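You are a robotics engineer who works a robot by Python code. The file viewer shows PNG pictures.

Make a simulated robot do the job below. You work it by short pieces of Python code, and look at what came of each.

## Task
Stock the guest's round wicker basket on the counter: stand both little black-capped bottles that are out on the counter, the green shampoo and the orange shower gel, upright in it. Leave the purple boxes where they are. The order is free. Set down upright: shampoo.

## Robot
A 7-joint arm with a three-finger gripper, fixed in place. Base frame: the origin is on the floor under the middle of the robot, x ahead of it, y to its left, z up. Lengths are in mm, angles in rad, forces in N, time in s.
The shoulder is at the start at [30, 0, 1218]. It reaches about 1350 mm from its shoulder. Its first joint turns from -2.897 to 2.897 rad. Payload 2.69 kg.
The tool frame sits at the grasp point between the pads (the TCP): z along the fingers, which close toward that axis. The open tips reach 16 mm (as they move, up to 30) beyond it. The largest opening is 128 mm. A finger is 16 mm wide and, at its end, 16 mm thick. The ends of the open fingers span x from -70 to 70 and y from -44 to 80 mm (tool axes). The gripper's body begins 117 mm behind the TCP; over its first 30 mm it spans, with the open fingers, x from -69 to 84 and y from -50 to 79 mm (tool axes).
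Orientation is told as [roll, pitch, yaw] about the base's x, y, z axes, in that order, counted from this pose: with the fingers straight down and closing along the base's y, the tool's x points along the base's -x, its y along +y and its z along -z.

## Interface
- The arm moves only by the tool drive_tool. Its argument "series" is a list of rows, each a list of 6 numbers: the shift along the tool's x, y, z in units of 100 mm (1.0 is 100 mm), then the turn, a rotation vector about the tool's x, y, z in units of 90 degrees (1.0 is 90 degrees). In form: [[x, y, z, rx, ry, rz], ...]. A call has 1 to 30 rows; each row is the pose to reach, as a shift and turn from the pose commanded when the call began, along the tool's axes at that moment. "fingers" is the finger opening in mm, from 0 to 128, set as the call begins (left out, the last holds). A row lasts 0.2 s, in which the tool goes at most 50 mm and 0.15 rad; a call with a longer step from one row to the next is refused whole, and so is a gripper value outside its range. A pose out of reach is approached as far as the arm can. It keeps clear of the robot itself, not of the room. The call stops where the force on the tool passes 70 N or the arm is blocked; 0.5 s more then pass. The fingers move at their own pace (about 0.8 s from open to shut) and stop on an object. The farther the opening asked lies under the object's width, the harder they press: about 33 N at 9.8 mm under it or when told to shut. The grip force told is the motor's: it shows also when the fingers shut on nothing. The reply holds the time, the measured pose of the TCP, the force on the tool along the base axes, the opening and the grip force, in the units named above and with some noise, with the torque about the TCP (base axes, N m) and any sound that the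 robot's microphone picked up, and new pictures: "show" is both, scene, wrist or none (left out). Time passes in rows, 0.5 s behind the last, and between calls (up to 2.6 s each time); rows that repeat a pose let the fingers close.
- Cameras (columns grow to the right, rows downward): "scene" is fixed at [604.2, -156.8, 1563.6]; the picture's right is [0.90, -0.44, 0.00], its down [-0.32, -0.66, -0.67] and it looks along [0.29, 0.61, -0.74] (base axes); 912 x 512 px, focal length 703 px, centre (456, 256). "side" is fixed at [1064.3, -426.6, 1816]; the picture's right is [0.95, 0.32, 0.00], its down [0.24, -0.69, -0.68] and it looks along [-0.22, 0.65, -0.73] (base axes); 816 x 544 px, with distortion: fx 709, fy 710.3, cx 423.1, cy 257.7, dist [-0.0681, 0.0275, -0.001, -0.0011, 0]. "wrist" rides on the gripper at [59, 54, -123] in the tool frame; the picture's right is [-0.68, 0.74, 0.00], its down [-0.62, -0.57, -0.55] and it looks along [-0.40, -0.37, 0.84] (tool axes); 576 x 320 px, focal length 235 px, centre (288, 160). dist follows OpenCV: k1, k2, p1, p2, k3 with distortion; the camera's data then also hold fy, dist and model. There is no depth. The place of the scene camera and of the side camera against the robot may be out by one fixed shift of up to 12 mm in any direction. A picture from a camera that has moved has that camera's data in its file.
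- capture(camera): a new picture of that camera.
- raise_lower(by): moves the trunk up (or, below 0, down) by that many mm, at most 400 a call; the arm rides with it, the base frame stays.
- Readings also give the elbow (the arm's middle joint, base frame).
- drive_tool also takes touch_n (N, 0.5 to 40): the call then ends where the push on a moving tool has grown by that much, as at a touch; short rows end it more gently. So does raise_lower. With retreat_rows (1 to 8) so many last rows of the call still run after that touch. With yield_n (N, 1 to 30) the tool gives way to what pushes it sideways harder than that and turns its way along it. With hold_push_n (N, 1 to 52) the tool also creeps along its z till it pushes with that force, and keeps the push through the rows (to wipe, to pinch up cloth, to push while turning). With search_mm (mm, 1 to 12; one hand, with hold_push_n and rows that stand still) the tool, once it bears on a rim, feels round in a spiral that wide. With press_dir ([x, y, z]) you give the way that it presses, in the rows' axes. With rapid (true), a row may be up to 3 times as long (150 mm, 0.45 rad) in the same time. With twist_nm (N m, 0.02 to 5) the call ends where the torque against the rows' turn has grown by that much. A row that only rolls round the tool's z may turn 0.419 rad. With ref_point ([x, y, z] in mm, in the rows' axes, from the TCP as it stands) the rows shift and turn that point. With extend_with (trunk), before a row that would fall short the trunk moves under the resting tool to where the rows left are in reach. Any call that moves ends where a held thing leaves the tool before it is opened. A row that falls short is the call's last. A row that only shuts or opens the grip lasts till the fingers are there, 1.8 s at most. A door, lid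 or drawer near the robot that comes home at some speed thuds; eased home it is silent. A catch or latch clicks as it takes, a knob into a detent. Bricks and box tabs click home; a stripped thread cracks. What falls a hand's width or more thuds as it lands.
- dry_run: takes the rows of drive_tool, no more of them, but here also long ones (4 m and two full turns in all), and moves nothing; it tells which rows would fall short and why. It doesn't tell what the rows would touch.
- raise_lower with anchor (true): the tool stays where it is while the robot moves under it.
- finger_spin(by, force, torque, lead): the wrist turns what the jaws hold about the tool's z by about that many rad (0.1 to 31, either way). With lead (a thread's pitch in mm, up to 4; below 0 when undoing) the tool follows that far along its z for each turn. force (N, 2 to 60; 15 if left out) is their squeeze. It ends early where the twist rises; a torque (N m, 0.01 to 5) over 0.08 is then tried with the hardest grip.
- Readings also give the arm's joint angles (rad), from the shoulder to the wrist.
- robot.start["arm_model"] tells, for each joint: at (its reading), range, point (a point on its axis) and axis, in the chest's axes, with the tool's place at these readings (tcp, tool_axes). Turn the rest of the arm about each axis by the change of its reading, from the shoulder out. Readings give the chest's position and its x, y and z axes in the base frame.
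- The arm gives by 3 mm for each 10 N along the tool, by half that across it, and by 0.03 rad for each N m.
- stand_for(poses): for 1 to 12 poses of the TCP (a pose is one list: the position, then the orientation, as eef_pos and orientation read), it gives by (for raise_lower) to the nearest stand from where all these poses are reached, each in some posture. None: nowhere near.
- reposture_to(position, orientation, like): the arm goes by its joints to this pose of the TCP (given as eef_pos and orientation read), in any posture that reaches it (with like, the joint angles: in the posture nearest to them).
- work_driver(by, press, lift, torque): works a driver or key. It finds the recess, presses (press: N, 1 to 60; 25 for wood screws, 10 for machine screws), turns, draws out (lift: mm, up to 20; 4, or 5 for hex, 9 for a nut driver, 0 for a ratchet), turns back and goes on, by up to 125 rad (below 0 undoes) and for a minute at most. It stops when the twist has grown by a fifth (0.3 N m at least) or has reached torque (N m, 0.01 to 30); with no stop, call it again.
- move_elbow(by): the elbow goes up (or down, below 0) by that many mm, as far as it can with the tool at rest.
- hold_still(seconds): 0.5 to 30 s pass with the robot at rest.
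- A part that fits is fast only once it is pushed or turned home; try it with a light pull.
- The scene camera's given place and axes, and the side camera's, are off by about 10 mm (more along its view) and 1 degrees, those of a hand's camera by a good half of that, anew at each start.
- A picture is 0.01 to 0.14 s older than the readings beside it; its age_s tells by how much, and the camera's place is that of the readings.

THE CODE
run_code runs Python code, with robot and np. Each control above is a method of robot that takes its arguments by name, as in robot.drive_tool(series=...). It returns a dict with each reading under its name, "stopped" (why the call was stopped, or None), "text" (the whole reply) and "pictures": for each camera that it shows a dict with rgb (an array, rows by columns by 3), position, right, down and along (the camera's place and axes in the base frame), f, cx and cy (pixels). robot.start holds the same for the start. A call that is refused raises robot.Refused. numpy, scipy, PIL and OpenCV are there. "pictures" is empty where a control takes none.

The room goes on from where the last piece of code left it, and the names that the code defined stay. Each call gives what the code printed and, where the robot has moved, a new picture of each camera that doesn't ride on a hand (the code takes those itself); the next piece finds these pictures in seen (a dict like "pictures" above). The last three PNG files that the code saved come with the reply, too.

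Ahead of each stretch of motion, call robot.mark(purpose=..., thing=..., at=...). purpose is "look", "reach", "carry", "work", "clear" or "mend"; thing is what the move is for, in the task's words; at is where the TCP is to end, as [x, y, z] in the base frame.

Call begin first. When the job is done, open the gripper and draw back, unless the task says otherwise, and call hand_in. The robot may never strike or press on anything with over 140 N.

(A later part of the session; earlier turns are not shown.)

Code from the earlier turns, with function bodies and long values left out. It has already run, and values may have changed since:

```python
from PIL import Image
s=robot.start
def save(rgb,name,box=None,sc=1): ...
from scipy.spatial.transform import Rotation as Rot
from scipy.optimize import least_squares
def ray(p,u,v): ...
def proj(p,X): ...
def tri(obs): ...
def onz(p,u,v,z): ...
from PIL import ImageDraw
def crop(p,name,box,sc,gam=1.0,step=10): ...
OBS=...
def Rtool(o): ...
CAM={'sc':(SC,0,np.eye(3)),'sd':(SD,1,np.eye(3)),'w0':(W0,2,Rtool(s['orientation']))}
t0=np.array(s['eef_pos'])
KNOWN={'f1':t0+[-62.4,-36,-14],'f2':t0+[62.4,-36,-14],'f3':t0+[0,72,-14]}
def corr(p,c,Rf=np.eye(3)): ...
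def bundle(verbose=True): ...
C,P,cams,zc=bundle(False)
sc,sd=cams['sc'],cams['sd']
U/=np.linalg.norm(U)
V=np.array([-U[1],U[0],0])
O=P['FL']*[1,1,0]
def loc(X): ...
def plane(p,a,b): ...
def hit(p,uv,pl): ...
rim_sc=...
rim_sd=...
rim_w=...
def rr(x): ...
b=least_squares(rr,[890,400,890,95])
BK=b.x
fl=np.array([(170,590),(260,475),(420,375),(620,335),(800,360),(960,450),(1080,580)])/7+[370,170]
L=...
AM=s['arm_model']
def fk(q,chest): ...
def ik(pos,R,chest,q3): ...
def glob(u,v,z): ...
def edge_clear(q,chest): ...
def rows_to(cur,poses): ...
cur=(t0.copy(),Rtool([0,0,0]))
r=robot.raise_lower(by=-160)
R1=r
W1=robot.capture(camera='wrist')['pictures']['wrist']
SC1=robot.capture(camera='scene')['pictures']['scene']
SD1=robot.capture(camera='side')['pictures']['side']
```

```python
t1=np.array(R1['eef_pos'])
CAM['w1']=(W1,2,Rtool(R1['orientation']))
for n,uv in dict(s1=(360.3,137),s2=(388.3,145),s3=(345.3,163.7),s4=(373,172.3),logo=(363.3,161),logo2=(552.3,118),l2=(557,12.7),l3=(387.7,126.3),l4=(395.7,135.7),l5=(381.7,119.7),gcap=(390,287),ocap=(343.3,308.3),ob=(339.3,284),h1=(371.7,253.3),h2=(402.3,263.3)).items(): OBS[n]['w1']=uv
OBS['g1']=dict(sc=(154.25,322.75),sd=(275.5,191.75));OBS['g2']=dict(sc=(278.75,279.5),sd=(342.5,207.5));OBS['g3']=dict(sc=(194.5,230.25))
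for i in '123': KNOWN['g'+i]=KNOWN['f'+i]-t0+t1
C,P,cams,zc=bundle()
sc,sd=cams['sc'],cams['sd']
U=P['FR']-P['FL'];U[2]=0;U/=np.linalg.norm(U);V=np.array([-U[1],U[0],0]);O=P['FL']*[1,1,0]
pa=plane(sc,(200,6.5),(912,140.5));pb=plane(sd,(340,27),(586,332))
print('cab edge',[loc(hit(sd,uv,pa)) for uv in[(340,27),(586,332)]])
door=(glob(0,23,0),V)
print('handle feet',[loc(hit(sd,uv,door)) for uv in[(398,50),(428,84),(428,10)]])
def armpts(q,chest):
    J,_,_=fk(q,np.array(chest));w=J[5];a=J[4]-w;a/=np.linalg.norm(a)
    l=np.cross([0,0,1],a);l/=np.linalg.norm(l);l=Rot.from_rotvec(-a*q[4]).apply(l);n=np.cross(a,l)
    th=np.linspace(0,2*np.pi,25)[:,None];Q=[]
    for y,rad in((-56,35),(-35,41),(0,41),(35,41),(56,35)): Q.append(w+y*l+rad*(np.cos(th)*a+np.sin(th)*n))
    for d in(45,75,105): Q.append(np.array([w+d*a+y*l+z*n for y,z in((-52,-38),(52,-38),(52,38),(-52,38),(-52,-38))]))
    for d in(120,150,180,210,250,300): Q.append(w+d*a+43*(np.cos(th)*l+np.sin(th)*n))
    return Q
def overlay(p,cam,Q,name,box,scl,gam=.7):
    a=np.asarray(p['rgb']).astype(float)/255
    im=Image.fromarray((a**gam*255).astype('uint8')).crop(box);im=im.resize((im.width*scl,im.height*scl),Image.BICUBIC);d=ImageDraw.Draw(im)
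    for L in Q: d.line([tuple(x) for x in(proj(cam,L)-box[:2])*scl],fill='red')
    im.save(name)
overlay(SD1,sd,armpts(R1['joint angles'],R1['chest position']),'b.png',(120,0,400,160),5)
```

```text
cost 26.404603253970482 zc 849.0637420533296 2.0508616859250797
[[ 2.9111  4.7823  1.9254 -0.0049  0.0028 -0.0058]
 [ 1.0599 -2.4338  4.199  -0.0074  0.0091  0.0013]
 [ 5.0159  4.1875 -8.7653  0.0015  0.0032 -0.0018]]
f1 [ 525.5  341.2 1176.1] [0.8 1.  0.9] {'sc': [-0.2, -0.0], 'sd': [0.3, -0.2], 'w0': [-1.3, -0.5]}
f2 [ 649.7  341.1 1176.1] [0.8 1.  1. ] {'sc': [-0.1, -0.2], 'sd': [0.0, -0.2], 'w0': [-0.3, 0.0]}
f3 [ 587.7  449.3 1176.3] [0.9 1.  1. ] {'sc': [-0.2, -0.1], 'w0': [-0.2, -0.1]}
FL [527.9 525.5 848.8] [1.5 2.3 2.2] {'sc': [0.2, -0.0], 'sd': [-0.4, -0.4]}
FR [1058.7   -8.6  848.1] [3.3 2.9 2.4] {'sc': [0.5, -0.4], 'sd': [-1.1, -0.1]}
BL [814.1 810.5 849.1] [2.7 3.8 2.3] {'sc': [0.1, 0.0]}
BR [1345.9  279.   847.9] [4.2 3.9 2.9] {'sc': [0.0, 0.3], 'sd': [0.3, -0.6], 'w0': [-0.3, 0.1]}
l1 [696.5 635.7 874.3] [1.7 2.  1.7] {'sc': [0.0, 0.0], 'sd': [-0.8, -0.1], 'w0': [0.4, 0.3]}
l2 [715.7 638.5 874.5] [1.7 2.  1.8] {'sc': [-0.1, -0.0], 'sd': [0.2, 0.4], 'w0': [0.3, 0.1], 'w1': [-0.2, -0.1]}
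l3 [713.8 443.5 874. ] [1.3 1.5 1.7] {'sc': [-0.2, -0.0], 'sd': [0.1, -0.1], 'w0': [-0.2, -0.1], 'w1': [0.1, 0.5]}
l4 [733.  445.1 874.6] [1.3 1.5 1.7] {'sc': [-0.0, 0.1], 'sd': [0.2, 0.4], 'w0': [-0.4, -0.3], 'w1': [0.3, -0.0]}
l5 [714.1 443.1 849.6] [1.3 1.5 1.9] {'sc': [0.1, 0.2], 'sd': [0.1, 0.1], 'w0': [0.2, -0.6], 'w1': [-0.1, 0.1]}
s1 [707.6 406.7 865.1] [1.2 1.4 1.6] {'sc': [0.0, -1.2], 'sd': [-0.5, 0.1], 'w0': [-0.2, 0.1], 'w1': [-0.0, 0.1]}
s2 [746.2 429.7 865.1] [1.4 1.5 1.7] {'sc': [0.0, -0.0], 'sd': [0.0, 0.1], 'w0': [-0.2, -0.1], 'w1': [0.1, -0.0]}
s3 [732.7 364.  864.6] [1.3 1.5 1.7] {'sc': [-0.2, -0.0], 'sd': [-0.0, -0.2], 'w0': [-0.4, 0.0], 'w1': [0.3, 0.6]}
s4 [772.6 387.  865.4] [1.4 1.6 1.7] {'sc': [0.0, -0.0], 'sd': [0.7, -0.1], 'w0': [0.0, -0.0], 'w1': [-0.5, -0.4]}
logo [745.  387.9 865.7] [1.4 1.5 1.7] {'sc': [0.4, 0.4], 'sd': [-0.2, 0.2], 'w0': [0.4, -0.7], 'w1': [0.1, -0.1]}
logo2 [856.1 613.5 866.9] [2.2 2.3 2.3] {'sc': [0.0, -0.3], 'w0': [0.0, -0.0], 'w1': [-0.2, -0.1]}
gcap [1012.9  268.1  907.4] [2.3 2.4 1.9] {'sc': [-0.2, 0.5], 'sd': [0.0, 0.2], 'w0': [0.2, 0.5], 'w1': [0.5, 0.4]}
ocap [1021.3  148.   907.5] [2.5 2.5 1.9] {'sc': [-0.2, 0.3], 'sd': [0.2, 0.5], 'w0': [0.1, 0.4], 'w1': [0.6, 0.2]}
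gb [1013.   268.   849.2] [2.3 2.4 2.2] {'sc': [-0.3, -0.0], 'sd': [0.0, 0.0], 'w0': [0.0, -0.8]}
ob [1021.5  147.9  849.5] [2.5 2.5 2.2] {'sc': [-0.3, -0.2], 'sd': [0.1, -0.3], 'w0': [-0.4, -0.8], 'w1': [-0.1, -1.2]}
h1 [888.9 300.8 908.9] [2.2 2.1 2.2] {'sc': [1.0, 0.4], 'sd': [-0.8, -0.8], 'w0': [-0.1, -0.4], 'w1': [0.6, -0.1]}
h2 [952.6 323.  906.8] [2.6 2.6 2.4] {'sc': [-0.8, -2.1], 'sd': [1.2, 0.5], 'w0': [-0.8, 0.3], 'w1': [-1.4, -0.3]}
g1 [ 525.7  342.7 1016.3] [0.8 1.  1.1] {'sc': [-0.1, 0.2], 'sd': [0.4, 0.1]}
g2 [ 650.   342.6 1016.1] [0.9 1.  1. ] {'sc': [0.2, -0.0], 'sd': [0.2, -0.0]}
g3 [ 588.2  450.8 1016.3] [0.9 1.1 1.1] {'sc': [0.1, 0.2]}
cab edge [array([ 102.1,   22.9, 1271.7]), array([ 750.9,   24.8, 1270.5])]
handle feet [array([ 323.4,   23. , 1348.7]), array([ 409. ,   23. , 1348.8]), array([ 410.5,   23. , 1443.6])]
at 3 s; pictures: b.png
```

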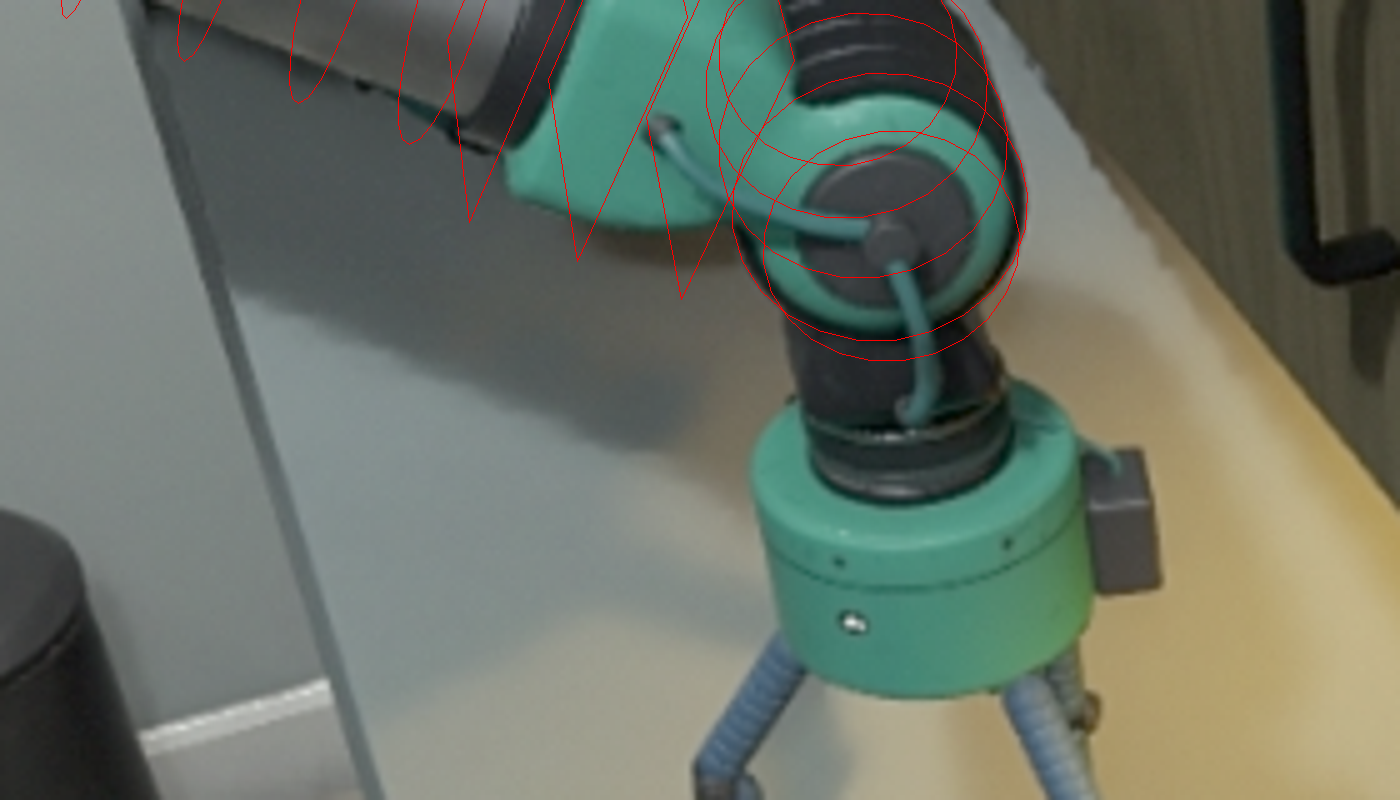

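```python
from scipy.interpolate import PchipInterpolator, CubicSpline
def armpts(q,chest):
    J,_,_=fk(q,np.array(chest));w=J[5];a=J[4]-w;a/=np.linalg.norm(a)
    l=np.cross([0,0,1],a);l/=np.linalg.norm(l);l=Rot.from_rotvec(-a*q[4]).apply(l);n=np.cross(a,l)
    th=np.linspace(0,2*np.pi,25)[:,None];Q=[]
    for y,rad in((-50,35),(-35,41),(0,41),(35,41),(50,35)): Q.append(w+y*l+rad*(np.cos(th)*a+np.sin(th)*n))
    for d in range(30,106,15): Q.append(np.array([w+d*a+y*l+z*n for y,z in((-46,-35),(46,-35),(46,35),(0,37),(-46,35),(-46,-35))]))
    for d in range(120,320,15): Q.append(w+d*a+38*(np.cos(th)*l+np.sin(th)*n))
    return Q
def clear(q,chest):
    Q=loc(np.vstack(armpts(q,chest)));a=23-Q[:,1];b=1270-Q[:,2]
    d=np.where((a>0)&(b>0),np.hypot(a,b),np.maximum(a,b))
    h=np.sqrt(np.maximum(-16-Q[:,1],0)**2+np.maximum(1340-Q[:,2],0)**2+np.maximum(abs(Q[:,0]-370)-60,0)**2)
    return round(float(min(d.min(),h.min())))
def azim(p): return np.arctan2(p[1],p[0]-30)
def rad(p): a=azim(p);return np.array([np.cos(a),np.sin(a),0])
def ori(p,tilt,roll=.524): return (Rot.from_euler('z',azim(p))*Rot.from_euler('y',-np.radians(tilt))*Rot.from_euler('z',-roll)).as_matrix()@np.diag([-1.,1,-1])
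def path(wps,step=35):
    # wps: [x,y,z,tilt_deg,roll]; smooth curve, eased at both ends
    Wp=np.array(wps,float);wt=np.array([1,1,1,5,200])
    t=np.r_[0,np.cumsum(np.linalg.norm(np.diff(Wp*wt,axis=0),axis=1))];f=PchipInterpolator(t,Wp)
    n=max(2,int(np.ceil(t[-1]/step))+2);v=np.minimum(np.minimum(np.arange(1,n+1),np.arange(n,0,-1))/3,1)
    return [(x[:3],ori(x[:3],x[3],x[4])) for x in f(np.cumsum(v)/v.sum()*t[-1])]
def check(ps,q3=None,q4=None,chest=(0,0,1058)):
    out=[]
    for p,R in ps:
        q,c=ik(p,R,np.array(chest),q3) if q4 is None else ik4(p,R,np.array(chest),q4)
        out.append(clear(q,chest) if c<1 else None)
    return out
def ik4(pos,R,chest,q4):
    def r(x):
        q=np.insert(x,3,q4);_,p,Rr=fk(q,chest);return np.r_[p-pos,300*Rot.from_matrix(Rr@R.T).as_rotvec()]
    x=least_squares(r,[-.4,.6,.9,0,1.2,.5]);return np.insert(x.x,3,q4),x.cost
OC=P['ocap']*[1,1,0];GC=P['gcap']*[1,1,0]
pre=OC-110*rad(OC)+[0,0,905]
ps=path([[*t1,0,.595],[*glob(330,-75,955),0,.56],[*glob(480,-50,915),0,.53],[*pre,0,.524]],42)
print(loc(pre),len(ps))
for q3 in(0,.37): print(check(ps,q3))
for q4 in(.6,.3,.15): print(q4,check([(p,ori(p,0)) for p in(OC+[0,0,890],GC+[0,0,890],glob(310,140,895),glob(370,135,895))],q4=q4))
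cur=(t1.copy(),Rtool([0,0,0]))
print(robot.dry_run(series=rows_to(cur,ps))['text'])
```

```text
[550.4  -4.7 905. ] 13
[39, 43, 46, 48, 50, 52, 55, 57, 57, 53, 46, 40, 36]
[39, 43, 46, 48, 51, 52, 55, 57, 57, 53, 47, 41, 38]
0.6 [37, 21, 6, 9]
0.3 [46, 36, 22, 24]
0.15 [52, 45, 29, 31]
every row is in reach
at 3 s; pictures: scene, side
```

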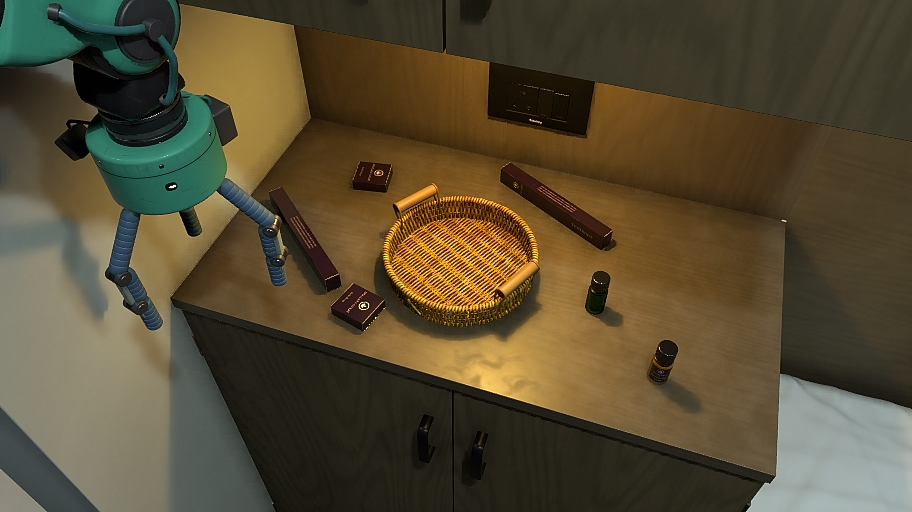

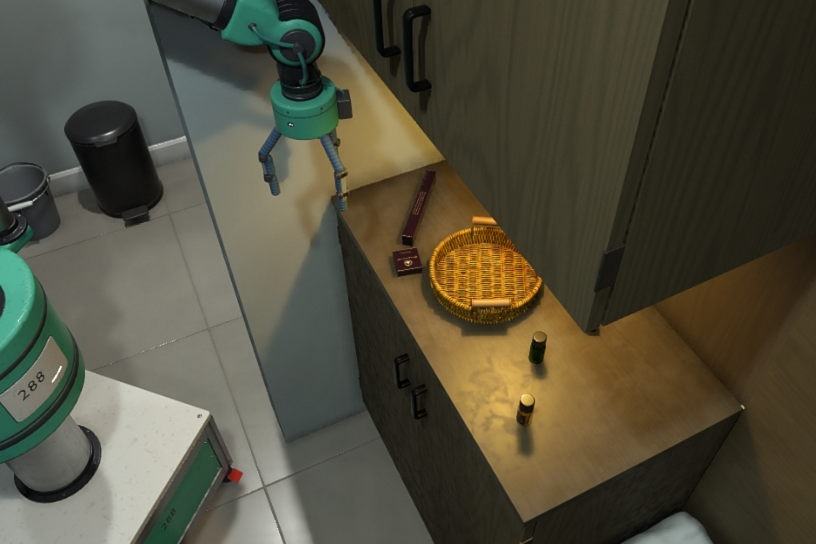

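```python
def go(ps,**kw):
    global cur,last
    r=robot.drive_tool(series=[[float(x) for x in row] for row in rows_to(cur,ps)],**kw)
    print(r['text']);last=r
    cur=(np.array(ps[-1][0]),ps[-1][1]) if r['stopped'] is None else (np.array(r['eef_pos']),Rtool(r['orientation']))
    print('err',(np.array(r['eef_pos'])-ps[-1][0]).round(1),Rot.from_matrix(Rtool(r['orientation'])@ps[-1][1].T).as_rotvec().round(3),'clear',clear(r['joint angles'],r['chest position']))
    return r
def snap(): return [robot.capture(camera=c)['pictures'][c] for c in('scene','side','wrist')]
robot.mark(purpose='reach',thing='orange shower gel',at=[float(x) for x in pre])
R2=go(ps,fingers=64)
SC2,SD2,W2=snap()
crop(W2,'w.png',(0,0,576,320),3,0.7,20)
overlay(SD2,sd,armpts(R2['joint angles'],R2['chest position'])[::3],'b.png',(200,150,620,480),4)
crop(SC2,'a.png',(480,260,720,460),6,0.7,20)
```

```text
time: 5.6
eef_pos: [910.6, 130.8, 906.9]
orientation: [0.004, 0.003, -0.379]
wrist_force: [0.9, -1.3, -0.5]
wrist_torque: [0.05, 0.01, 0.01]
gripper_width: 63.5
grasp_force: 0.0
joint angles: [-0.145, 0.674, 0.297, 1.105, 0.007, 1.07, 0.52]
elbow: [448.9, 61.7, 1393.7]
joints allow a turn about the tool's z of: [2.443, -3.491]
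trunk travel left (down, up): [-5.0, 345.0]
chest position: [0.2, 0.3, 1058.4]
chest axes: [[1.0, 0.0004, -0.0002], [-0.0004, 1.0, -0.0001], [0.0002, 0.0001, 1.0]]
err [-1.9 -1.   1.9] [ 0.005  0.001 -0.003] clear 38
at 6 s; pictures: scene, side, w.png, b.png, a.png
```

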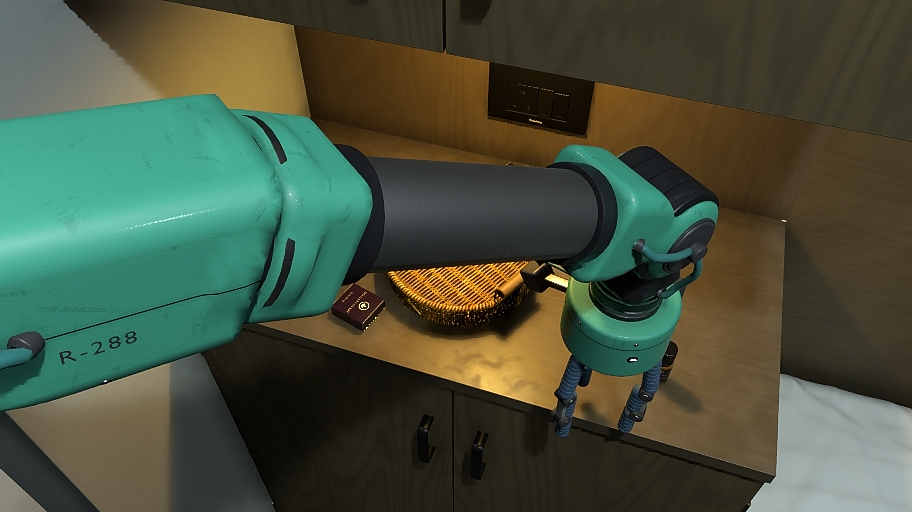

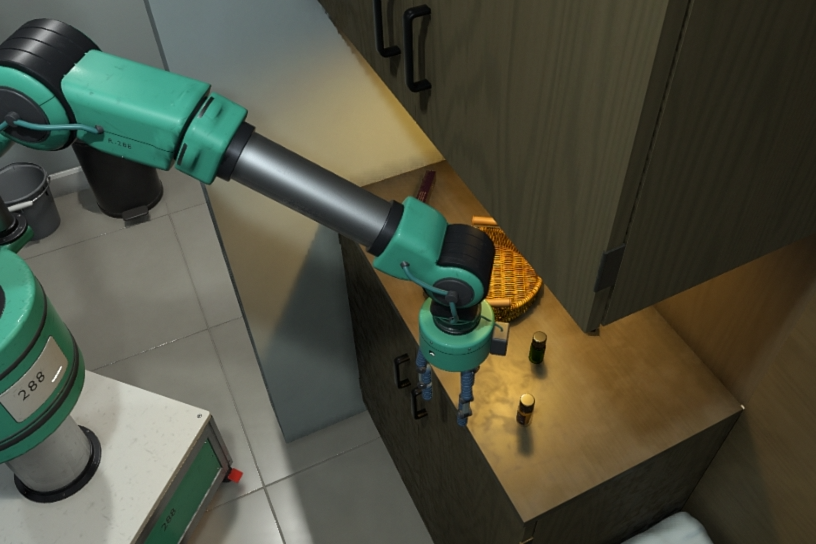

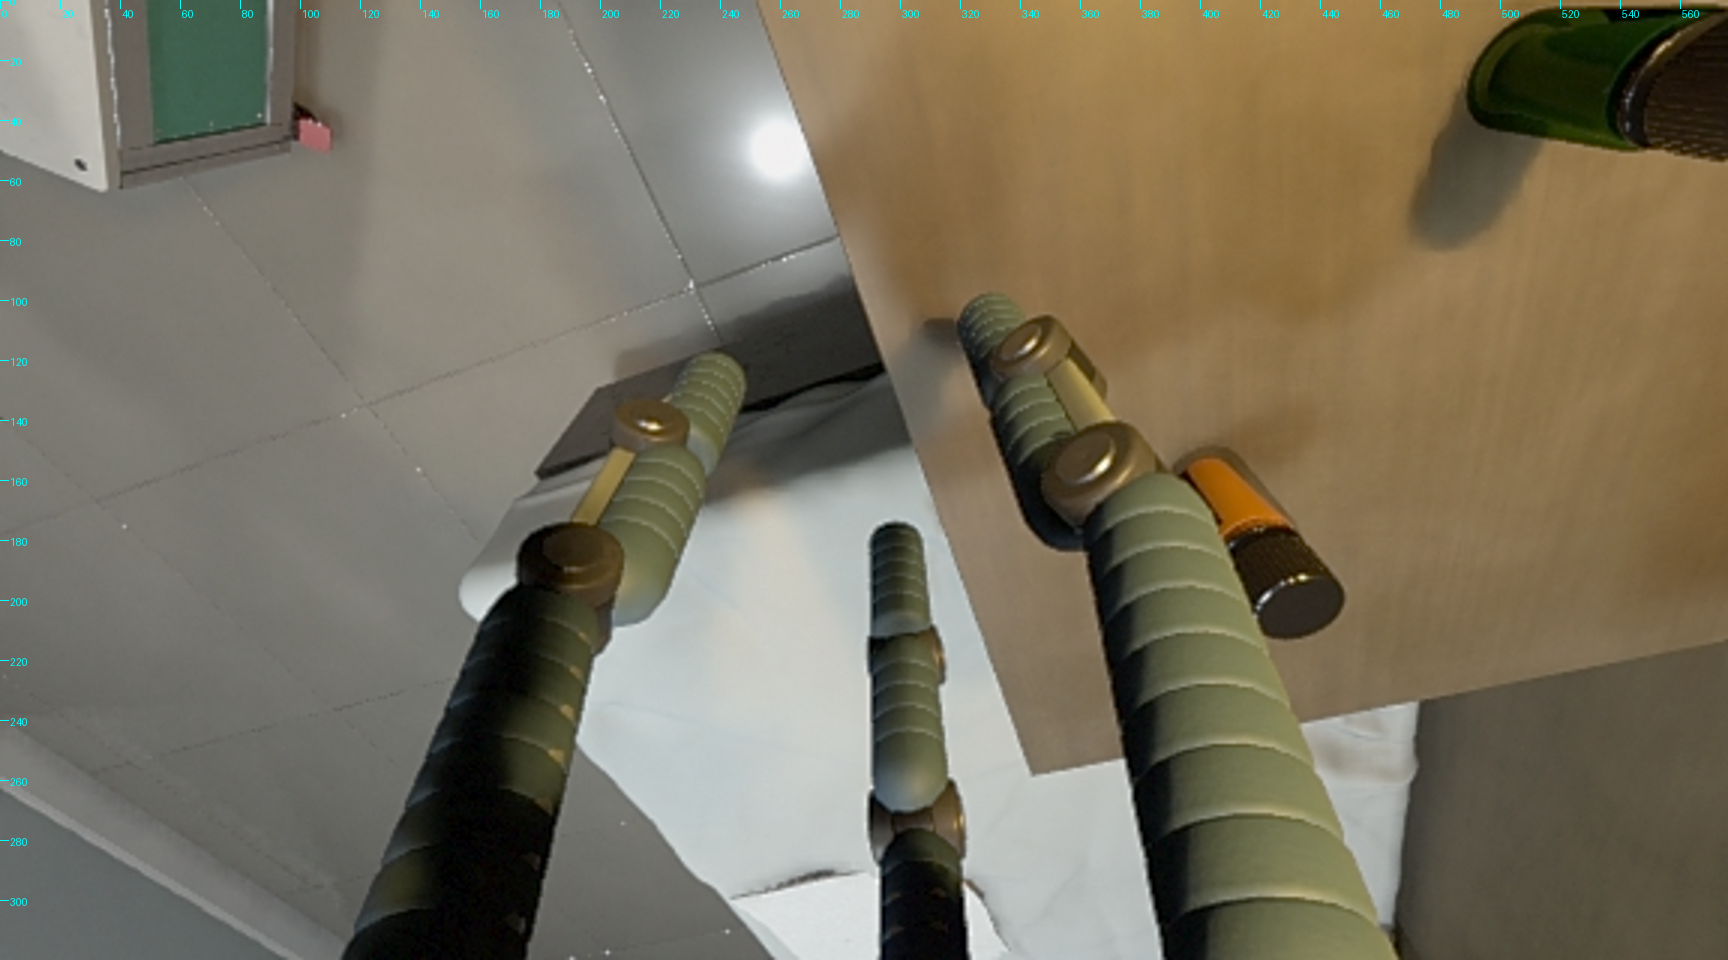

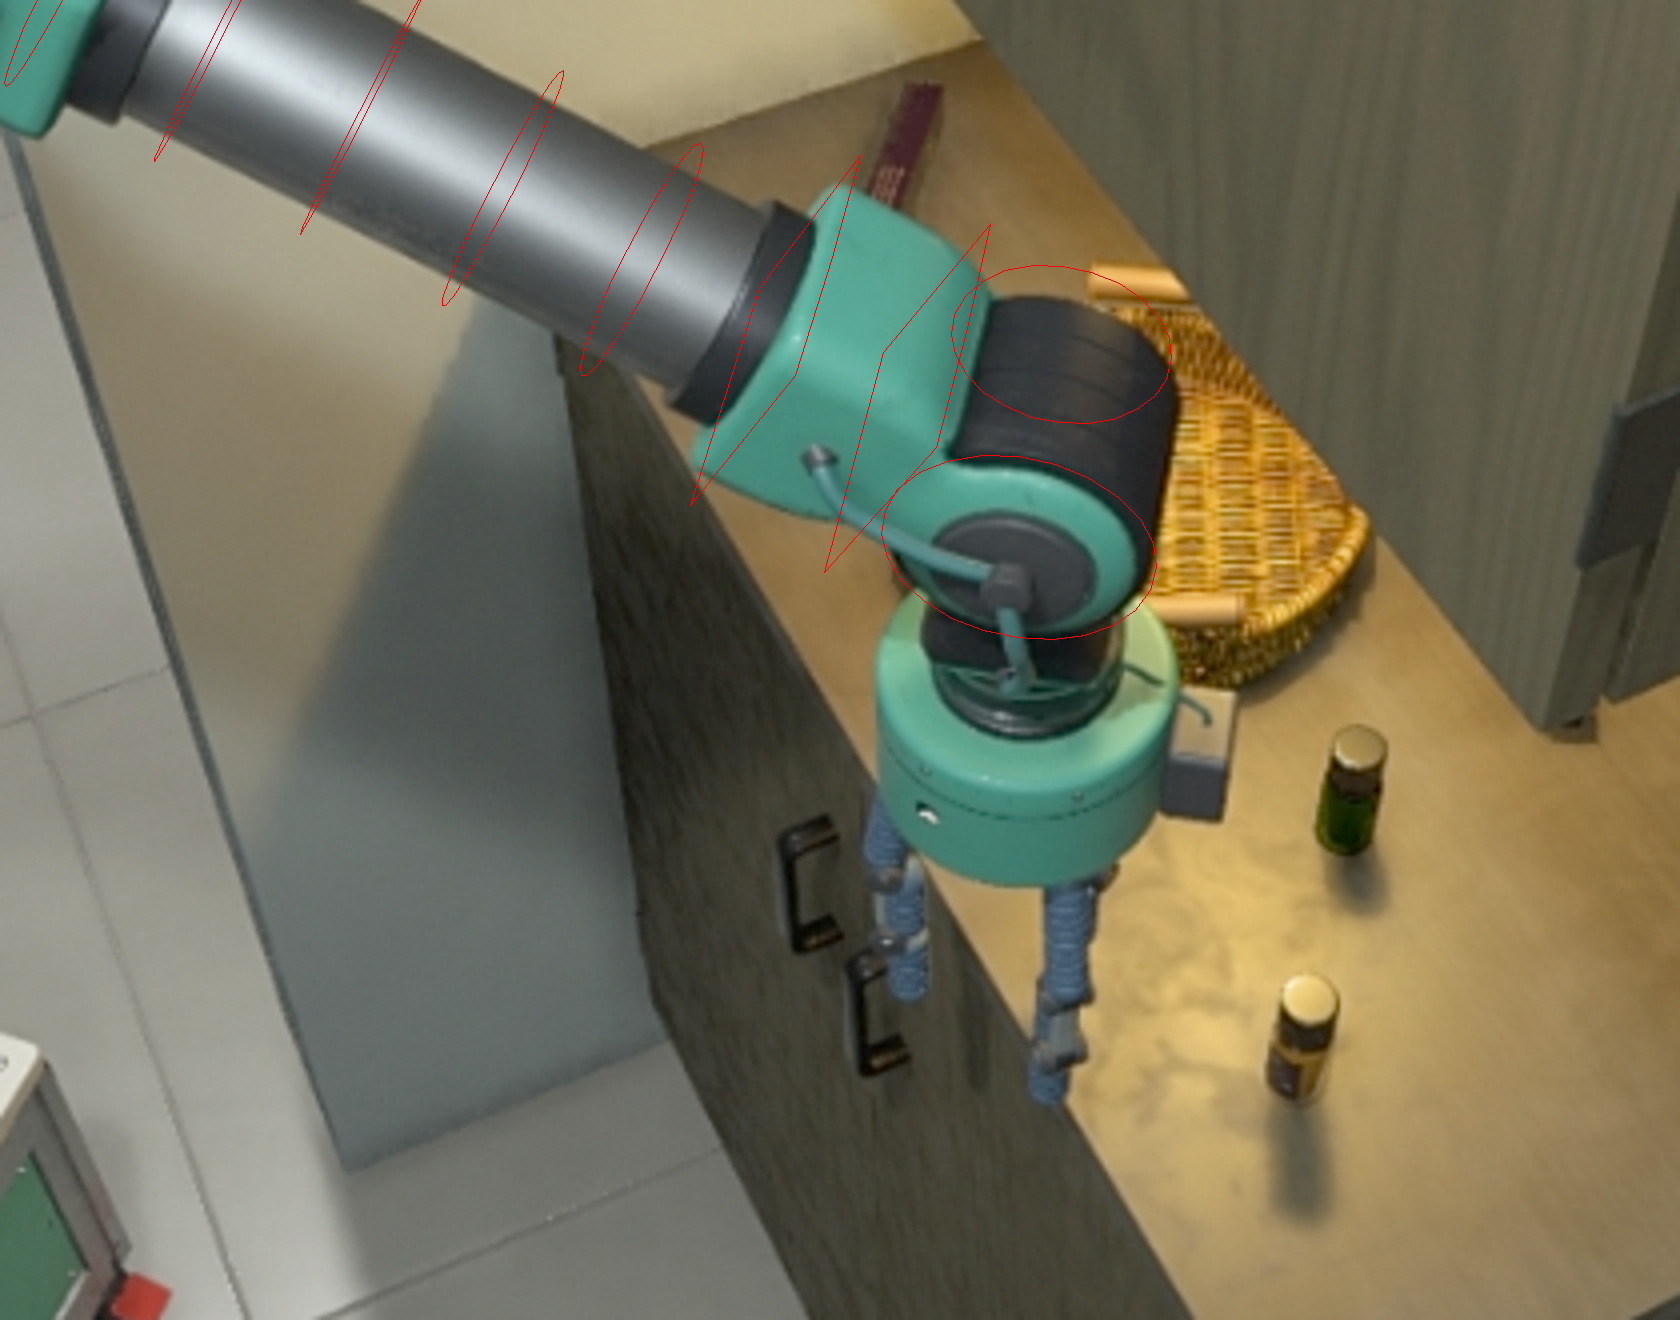

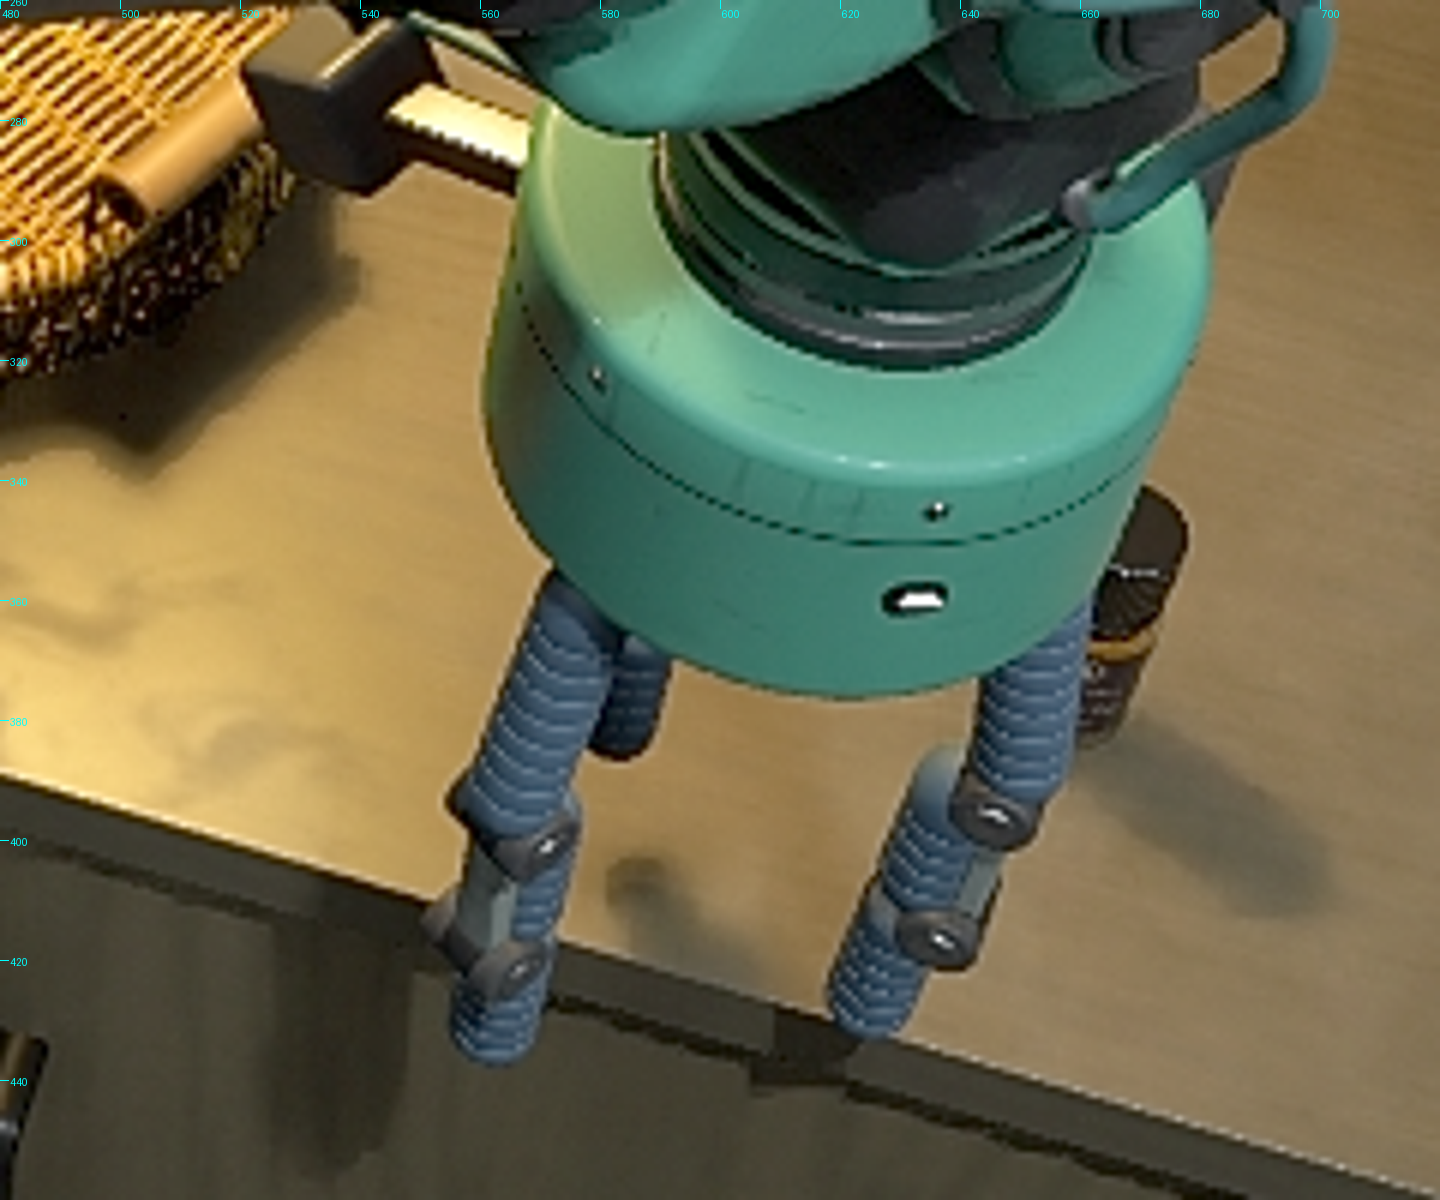

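```python
t2=np.array(R2['eef_pos']);Rt2=Rtool(R2['orientation'])
CAM['w2']=(W2,2,Rt2)
for n,uv in dict(ocap=(433,201.7),FR=(344,258.3),ob=(402.7,159.3)).items(): OBS[n]['w2']=uv
OBS['k1']=dict(sc=(562.3,431.3),sd=(427,396.25),w2=(238.7,126.3));OBS['k2']=dict(sc=(625,427.2),sd=(461.75,422.5),w2=(298.7,180));OBS['k3']=dict(sc=(583.3,381.3),w2=(330,107.3))
def tips(w,z=28): r_=w/2+8;return np.array([[.866*r_,-.5*r_,z],[-.866*r_,-.5*r_,z],[0,r_,z]])
for i,x in zip('123',tips(63.5)): KNOWN['k'+i]=t2+Rt2@x;print(KNOWN['k'+i])
C,P,cams,zc=bundle()
sc,sd=cams['sc'],cams['sd']
pa=plane(sc,(200,6.5),(912,140.5));pb=plane(sd,(340,27),(586,332))
print('cab edge',[loc(hit(sd,uv,pa)) for uv in[(340,27),(586,332)]])
b=least_squares(rr,[890,400,890,95]);BK=b.x;print('rim',BK,loc(BK[:3]),np.std(b.fun))
ch=np.array([0,0,1058.4])
for q4 in(1.1,.8,.6,.5,.4,.3,.15):
    q,c=ik4(t2,Rt2,ch,q4);print(q.round(2),fk(q,ch)[0][3].round())
for nm,p in(('o',OC+[0,0,890]),('g',GC+[0,0,890]),('b',glob(310,140,895))):
  for q4 in(.6,.4,.3,.15):
    q,c=ik4(p,ori(p,0),ch,q4);print(nm,q.round(2),fk(q,ch)[0][3].round(),clear(q,ch))
```

```text
[871.229159   125.20714337 878.92412091]
[935.19015013  99.73444497 878.71758022]
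[925.27089311 167.86380363 879.05934886]
cost 29.245158519916743 zc 850.6166156826663 1.5455043813213416
[[ 3.874   4.6845  2.2546 -0.0052  0.0018 -0.003 ]
 [ 2.7293 -0.2045  4.213  -0.0078  0.0086  0.0046]
 [ 5.6133  3.239  -9.331   0.0021  0.0019 -0.0044]]
f1 [ 525.4  340.8 1176.3] [0.8 1.  0.9] {'sc': [-0.2, -0.1], 'sd': [0.3, -0.2], 'w0': [-0.4, -1.3]}
f2 [ 649.7  341.  1176.3] [0.8 1.  0.9] {'sc': [-0.0, -0.1], 'sd': [0.1, -0.2], 'w0': [0.3, -0.7]}
f3 [ 587.4  449.  1176.5] [0.8 1.  0.9] {'sc': [-0.0, -0.0], 'w0': [0.5, -0.7]}
FL [527.9 523.6 850.3] [1.4 2.  1.8] {'sc': [0.2, -0.0], 'sd': [-0.5, -0.4]}
FR [1059.8   -7.4  849.4] [1.2 1.1 1.5] {'sc': [0.4, -0.8], 'sd': [-0.9, -0.0], 'w2': [-0.1, 0.0]}
BL [812.6 809.2 850.7] [2.  3.1 1.8] {'sc': [0.0, 0.0]}
BR [1345.   280.1  850. ] [2.6 1.9 2.4] {'sc': [0.0, 0.3], 'sd': [0.3, -0.6], 'w0': [-0.4, 0.0]}
l1 [695.7 634.8 875.3] [1.4 1.7 1.4] {'sc': [0.0, 0.0], 'sd': [-0.8, -0.1], 'w0': [0.3, 0.3]}
l2 [714.9 637.7 875.5] [1.3 1.7 1.5] {'sc': [-0.2, -0.0], 'sd': [0.3, 0.3], 'w0': [0.3, -0.0], 'w1': [-0.2, -0.0]}
l3 [713.6 442.8 875.1] [1.  1.1 1.4] {'sc': [-0.2, 0.0], 'sd': [0.1, -0.1], 'w0': [-0.2, -0.2], 'w1': [0.1, 0.6]}
l4 [732.8 444.5 875.6] [1.  1.1 1.4] {'sc': [-0.0, 0.1], 'sd': [0.2, 0.4], 'w0': [-0.4, -0.4], 'w1': [0.3, 0.0]}
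l5 [713.8 442.4 850.9] [1.  1.1 1.5] {'sc': [0.1, 0.1], 'sd': [0.0, 0.0], 'w0': [0.2, -0.6], 'w1': [-0.1, 0.2]}
s1 [707.5 406.  866.2] [0.9 1.1 1.2] {'sc': [-0.0, -1.2], 'sd': [-0.5, 0.2], 'w0': [-0.2, 0.1], 'w1': [0.0, 0.2]}
s2 [746.  429.2 866.2] [1.  1.1 1.3] {'sc': [0.0, -0.0], 'sd': [-0.0, 0.1], 'w0': [-0.2, -0.2], 'w1': [0.1, 0.1]}
s3 [732.7 363.4 865.8] [0.9 1.1 1.4] {'sc': [-0.2, -0.0], 'sd': [-0.0, -0.2], 'w0': [-0.4, -0.0], 'w1': [0.3, 0.7]}
s4 [772.5 386.5 866.5] [1.  1.1 1.3] {'sc': [0.0, 0.0], 'sd': [0.7, -0.0], 'w0': [0.0, -0.1], 'w1': [-0.5, -0.3]}
logo [744.8 387.4 866.8] [1.  1.1 1.4] {'sc': [0.4, 0.5], 'sd': [-0.2, 0.2], 'w0': [0.4, -0.7], 'w1': [0.2, -0.1]}
logo2 [855.3 613.1 868. ] [1.7 1.7 2. ] {'sc': [0.0, -0.3], 'w0': [0.0, -0.1], 'w1': [-0.2, -0.0]}
gcap [1012.7  268.3  909.2] [1.2 1.2 1.4] {'sc': [-0.2, 0.4], 'sd': [-0.0, 0.2], 'w0': [0.2, 0.5], 'w1': [0.6, 0.5]}
ocap [1021.6  148.4  909.4] [1.1 0.9 1.3] {'sc': [0.0, 0.3], 'sd': [0.1, 0.6], 'w0': [0.1, 0.4], 'w1': [0.6, 0.4], 'w2': [0.1, -0.3]}
gb [1012.8  268.2  850.8] [1.2 1.2 1.7] {'sc': [-0.4, -0.0], 'sd': [-0.0, 0.1], 'w0': [0.0, -0.9]}
ob [1021.8  148.3  851.4] [1.2 0.9 1.6] {'sc': [-0.1, -0.3], 'sd': [0.1, -0.2], 'w0': [-0.4, -0.8], 'w1': [-0.0, -1.0], 'w2': [-0.9, -0.1]}
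h1 [888.9 300.7 910.2] [1.7 1.5 1.9] {'sc': [1.0, 0.4], 'sd': [-0.8, -0.8], 'w0': [-0.1, -0.4], 'w1': [0.6, -0.1]}
h2 [952.4 323.  908.2] [2.  1.9 2.1] {'sc': [-0.7, -2.1], 'sd': [1.2, 0.6], 'w0': [-0.8, 0.2], 'w1': [-1.3, -0.2]}
g1 [ 525.7  342.5 1016.2] [0.8 1.  1. ] {'sc': [-0.1, 0.1], 'sd': [0.5, 0.1]}
g2 [ 650.   342.6 1016.2] [0.8 1.  1. ] {'sc': [0.2, 0.0], 'sd': [0.4, 0.0]}
g3 [ 588.   450.7 1016.2] [0.9 1.1 1. ] {'sc': [0.2, 0.1]}
k1 [871.6 125.4 878.8] [0.8 0.9 1.1] {'sc': [-0.3, 0.2], 'sd': [0.2, -0.2], 'w2': [-0.8, 1.2]}
k2 [935.3  99.8 878.4] [0.9 0.9 1.1] {'sc': [0.0, 0.2], 'sd': [0.1, -0.6], 'w2': [-0.7, 1.3]}
k3 [925.7 168.1 879.1] [1.  0.9 1.1] {'sc': [-0.5, 0.1], 'w2': [-0.0, 1.7]}
cab edge [array([ 102.5,   22. , 1272.1]), array([ 750.3,   26. , 1271.3])]
rim [887.69405933 400.3594934  891.22077836  96.95591244] [342.4 167.  891.2] 1.1687057884726333
[-0.15  0.66  0.31  1.1   0.01  1.07  0.52] [ 449.   61. 1393.]
[-0.15  0.52  0.68  0.8   0.01  1.14  0.52] [ 434.   59. 1357.]
[-0.15  0.45  0.88  0.6   0.01  1.21  0.52] [ 425.   58. 1327.]
[-0.15  0.43  0.97  0.5   0.01  1.24  0.52] [ 421.   57. 1310.]
[-0.15  0.42  1.05  0.4   0.01  1.27  0.52] [ 417.   57. 1294.]
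[-0.15  0.41  1.12  0.3   0.01  1.31  0.52] [ 413.   56. 1276.]
[-0.15  0.41  1.22  0.15  0.01  1.36  0.52] [ 409.   56. 1249.]
o [-0.15  0.95  0.29  0.6  -0.    1.3   0.52] [ 525.   74. 1264.] 37
o [-0.15  0.9   0.48  0.4  -0.    1.35  0.52] [ 520.   73. 1235.] 43
o [-0.15  0.89  0.56  0.3  -0.    1.39  0.52] [ 518.   73. 1219.] 46
o [-0.15  0.9   0.65  0.15 -0.    1.44  0.52] [ 517.   73. 1191.] 52
g [-0.27  1.06  0.15  0.6   0.    1.33  0.52] [ 526.  135. 1248.] 20
g [-0.27  1.    0.36  0.4   0.    1.38  0.52] [ 523.  134. 1221.] 30
g [-0.27  0.99  0.44  0.3   0.    1.41  0.52] [ 521.  134. 1205.] 36
g [-0.27  0.99  0.53  0.15  0.    1.47  0.52] [ 520.  134. 1177.] 45
b [-0.46  0.54  0.8   0.6   0.    1.2   0.52] [ 406.  186. 1316.] 6
b [-0.46  0.5   0.97  0.4   0.    1.27  0.52] [ 398.  183. 1283.] 16
b [-0.46  0.49  1.04  0.3   0.    1.3   0.52] [ 395.  181. 1266.] 22
b [-0.46  0.5   1.14  0.15  0.    1.36  0.52] [ 392.  179. 1239.] 29
at 6 s; pictures: none, as the robot has not moved
```

```python
OC=np.array([1021.7,148.4,0]);GC=np.array([1012.7,268.3,0])
lo,hi=np.array(AM['range']).T
def sim(q,ps,chest=ch):
    q=np.array(q,float);out=[]
    for p,R in ps:
        for it in range(25):
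            def e(q): _,x,Rr=fk(q,chest);return np.r_[(p-x)/1000,Rot.from_matrix(R@Rr.T).as_rotvec()]
            e0=e(q)
            if np.linalg.norm(e0)<2e-4: break
            J=np.array([(e0-e(q+1e-5*np.eye(7)[i]))/1e-5 for i in range(7)]).T
            dq=np.linalg.pinv(J)@e0
            if q[3]+dq[3]*.5<lo[3]: J[:,3]=0;dq=np.linalg.pinv(J)@e0
            q=np.clip(q+dq*min(1,.05/np.abs(dq).max()),lo,hi)
        out.append(q.copy())
    return out
print('check',sim(R1['joint angles'],ps)[-1].round(2))
def wp(p,t=0): return [*p,t,.524]
B1=glob(312,145,895);B2=glob(368,132,895)
for q4 in(.5,.3,.15):
    q,_=ik4(t2,Rt2,ch,q4);a=t2
    for nm,p in(('o',OC+[0,0,890]),('b1',B1),('g',GC+[0,0,890]),('b2',B2)):
        q=sim(q,path([wp(a),wp(p)]))[-1];a=p;print(q4,nm,q.round(2),clear(q,ch))
```

```text
check [-0.15  0.68  0.29  1.11 -0.    1.06  0.52]
0.5 o [-0.15  0.9   0.6   0.24 -0.    1.41  0.52] 49
0.5 b1 [-0.46  0.53  0.92  0.43  0.    1.26  0.52] 13
0.5 g [-0.27  0.99  0.51  0.19  0.    1.45  0.52] 43
0.5 b2 [-0.4   0.55  0.91  0.41  0.    1.28  0.52] 20
0.3 o [-0.15  0.91  0.67  0.11 -0.    1.46  0.52] 53
0.3 b1 [-0.46  0.51  1.06  0.24  0.    1.33  0.52] 23
0.3 g [-0.27  1.    0.56  0.08  0.    1.5   0.52] 50
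0.3 b2 [-0.4   0.54  1.04  0.21  0.    1.34  0.52] 28
0.15 o [-0.15  0.92  0.7   0.03 -0.    1.49  0.52] 56
0.15 b1 [-0.46  0.52  1.13  0.13  0.    1.37  0.52] 30
0.15 g [-0.27  1.01  0.58  0.03  0.    1.51  0.52] 53
0.15 b2 [-0.4   0.55  1.09  0.13  0.    1.37  0.52] 32
at 6 s; pictures: none, as the robot has not moved
```

```python
robot.mark(purpose='reach',thing='orange shower gel',at=[1021.7,148.4,890])
R3=robot.move_elbow(by=-120);print(R3['text'])
cur=(np.array(R3['eef_pos']),Rtool(R3['orientation']))
ps=path([wp(cur[0]),wp(OC-50*rad(OC)+[0,0,895]),wp(OC+[0,0,890])],22)
print(robot.dry_run(series=rows_to(cur,ps))['text'])
print([clear(q,ch) for q in sim(R3['joint angles'],ps)])
```

```text
time: 7.8
eef_pos: [911.3, 131.6, 905.6]
orientation: [0.001, 0.0, -0.378]
wrist_force: [-0.4, -0.9, -0.2]
wrist_torque: [0.0, 0.03, -0.03]
gripper_width: 63.5
grasp_force: 0.1
joint angles: [-0.147, 0.487, 0.754, 0.731, 0.002, 1.168, 0.524]
elbow: [428.1, 58.4, 1343.3]
trunk travel left (down, up): [-5.0, 345.0]
chest position: [-0.4, -0.2, 1053.6]
chest axes: [[1.0, 0.0004, -0.0002], [-0.0004, 1.0, -0.0001], [0.0002, 0.0001, 1.0]]
every row is in reach
[41, 39, 37, 36, 35, 38, 41, 43]
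at 8 s; pictures: scene, side
```

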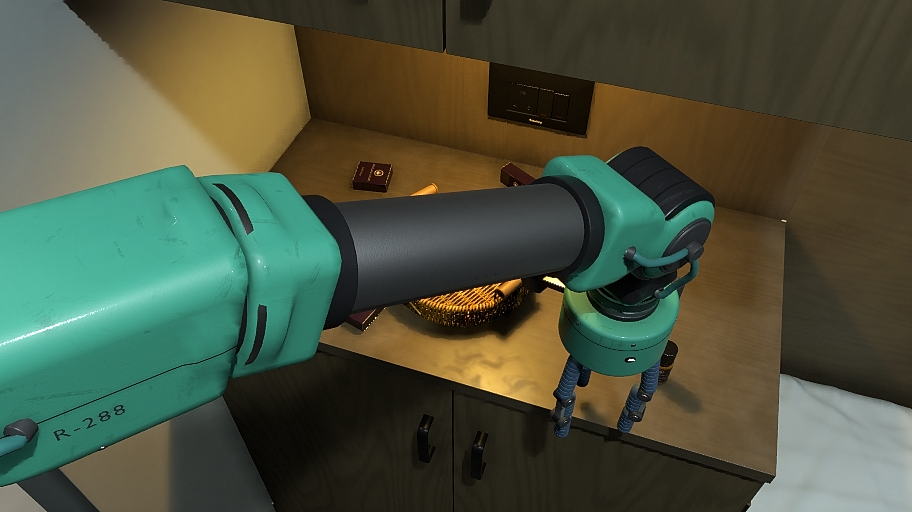

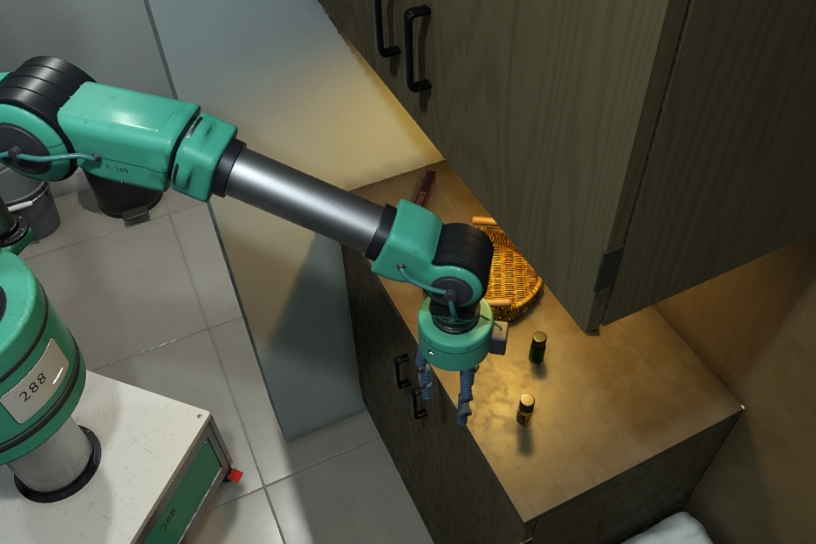

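```python
R3=robot.move_elbow(by=-70);print(R3['text'])
ch=np.array(R3['chest position'])
cur=(np.array(R3['eef_pos']),Rtool(R3['orientation']))
ps=path([wp(cur[0]),wp(OC-50*rad(OC)+[0,0,895]),wp(OC+[0,0,890])],22)
print(robot.dry_run(series=rows_to(cur,ps))['text'])
print([clear(q,ch) for q in sim(R3['joint angles'],ps,ch)])
```

```text
time: 9.1
eef_pos: [911.3, 131.6, 905.5]
orientation: [0.001, 0.0, -0.378]
wrist_force: [-0.3, -0.3, 0.3]
wrist_torque: [-0.02, 0.01, 0.02]
gripper_width: 63.5
grasp_force: 0.1
joint angles: [-0.147, 0.41, 1.075, 0.361, 0.002, 1.293, 0.525]
elbow: [412.2, 57.4, 1280.7]
trunk travel left (down, up): [-1.0, 349.0]
chest position: [0.1, 0.2, 1049.4]
chest axes: [[1.0, 0.0004, -0.0002], [-0.0004, 1.0, -0.0001], [0.0002, 0.0001, 1.0]]
every row is in reach
[45, 45, 45, 45, 46, 48, 51, 53]
at 9 s; pictures: scene, side
```

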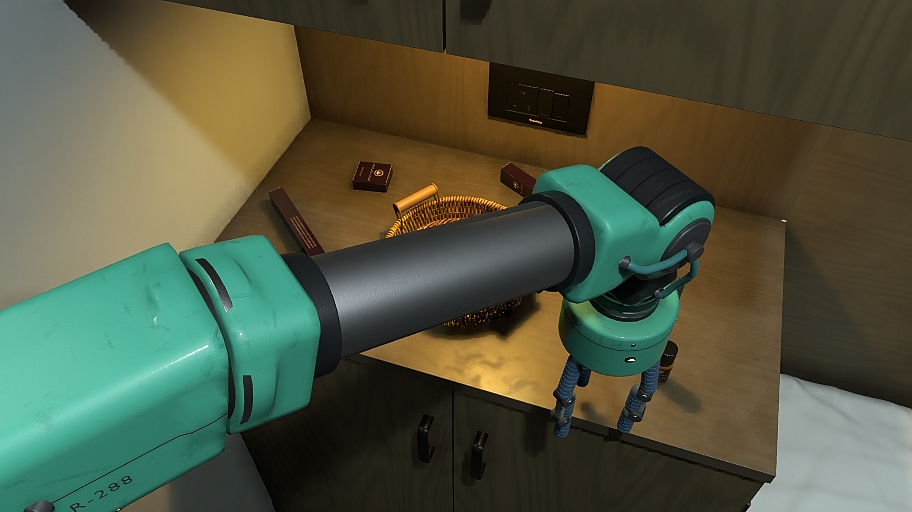

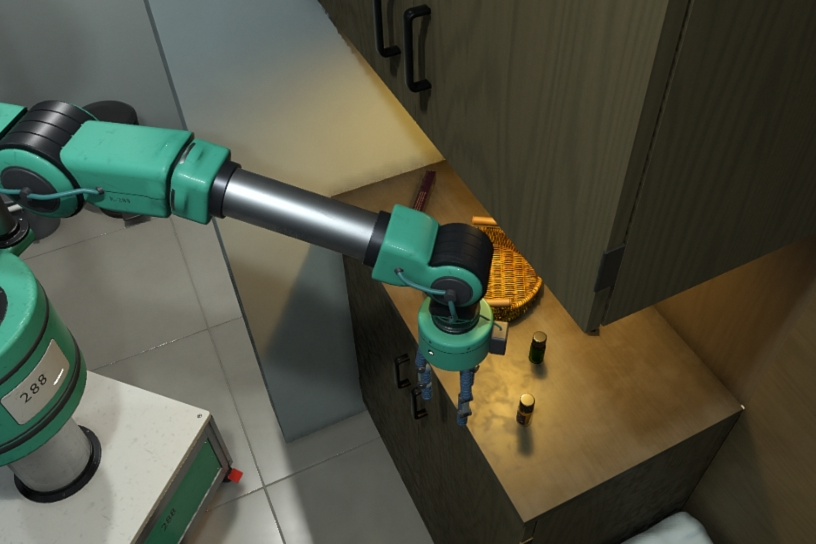

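```python
R4=go(ps)
SC4,SD4,W4=snap()
def wcam(Wp,r): return corr(Wp,C[2],Rtool(r['orientation']))
def cyl(c,z0,zs=((0,12.4),(38,12.4),(59,11))):
    th=np.linspace(0,2*np.pi,30);return [np.c_[c[0]+r_*np.cos(th),c[1]+r_*np.sin(th),0*th+z0+z] for z,r_ in zs]
overlay(W4,wcam(W4,R4),cyl(R4['eef_pos'],850.5),'w.png',(160,40,440,260),5)
crop(SC4,'a.png',(580,280,760,440),6,0.7,20)
```

```text
time: 11.3
eef_pos: [1021.3, 146.7, 889.8]
orientation: [0.001, 0.0, -0.378]
wrist_force: [-0.2, 0.4, 0.5]
wrist_torque: [0.0, -0.04, 0.0]
gripper_width: 63.5
grasp_force: 0.1
joint angles: [-0.147, 0.894, 0.632, 0.175, 0.002, 1.442, 0.525]
elbow: [516.8, 74.0, 1191.5]
joints allow a turn about the tool's z of: [2.443, -3.491]
trunk travel left (down, up): [-1.0, 349.0]
chest position: [0.1, 0.2, 1049.5]
chest axes: [[1.0, 0.0004, -0.0002], [-0.0004, 1.0, 0.0], [0.0002, 0.0, 1.0]]
err [-0.4 -1.7 -0.2] [ 0.001 -0.    -0.003] clear 53
at 11 s; pictures: scene, side, w.png, a.png
```

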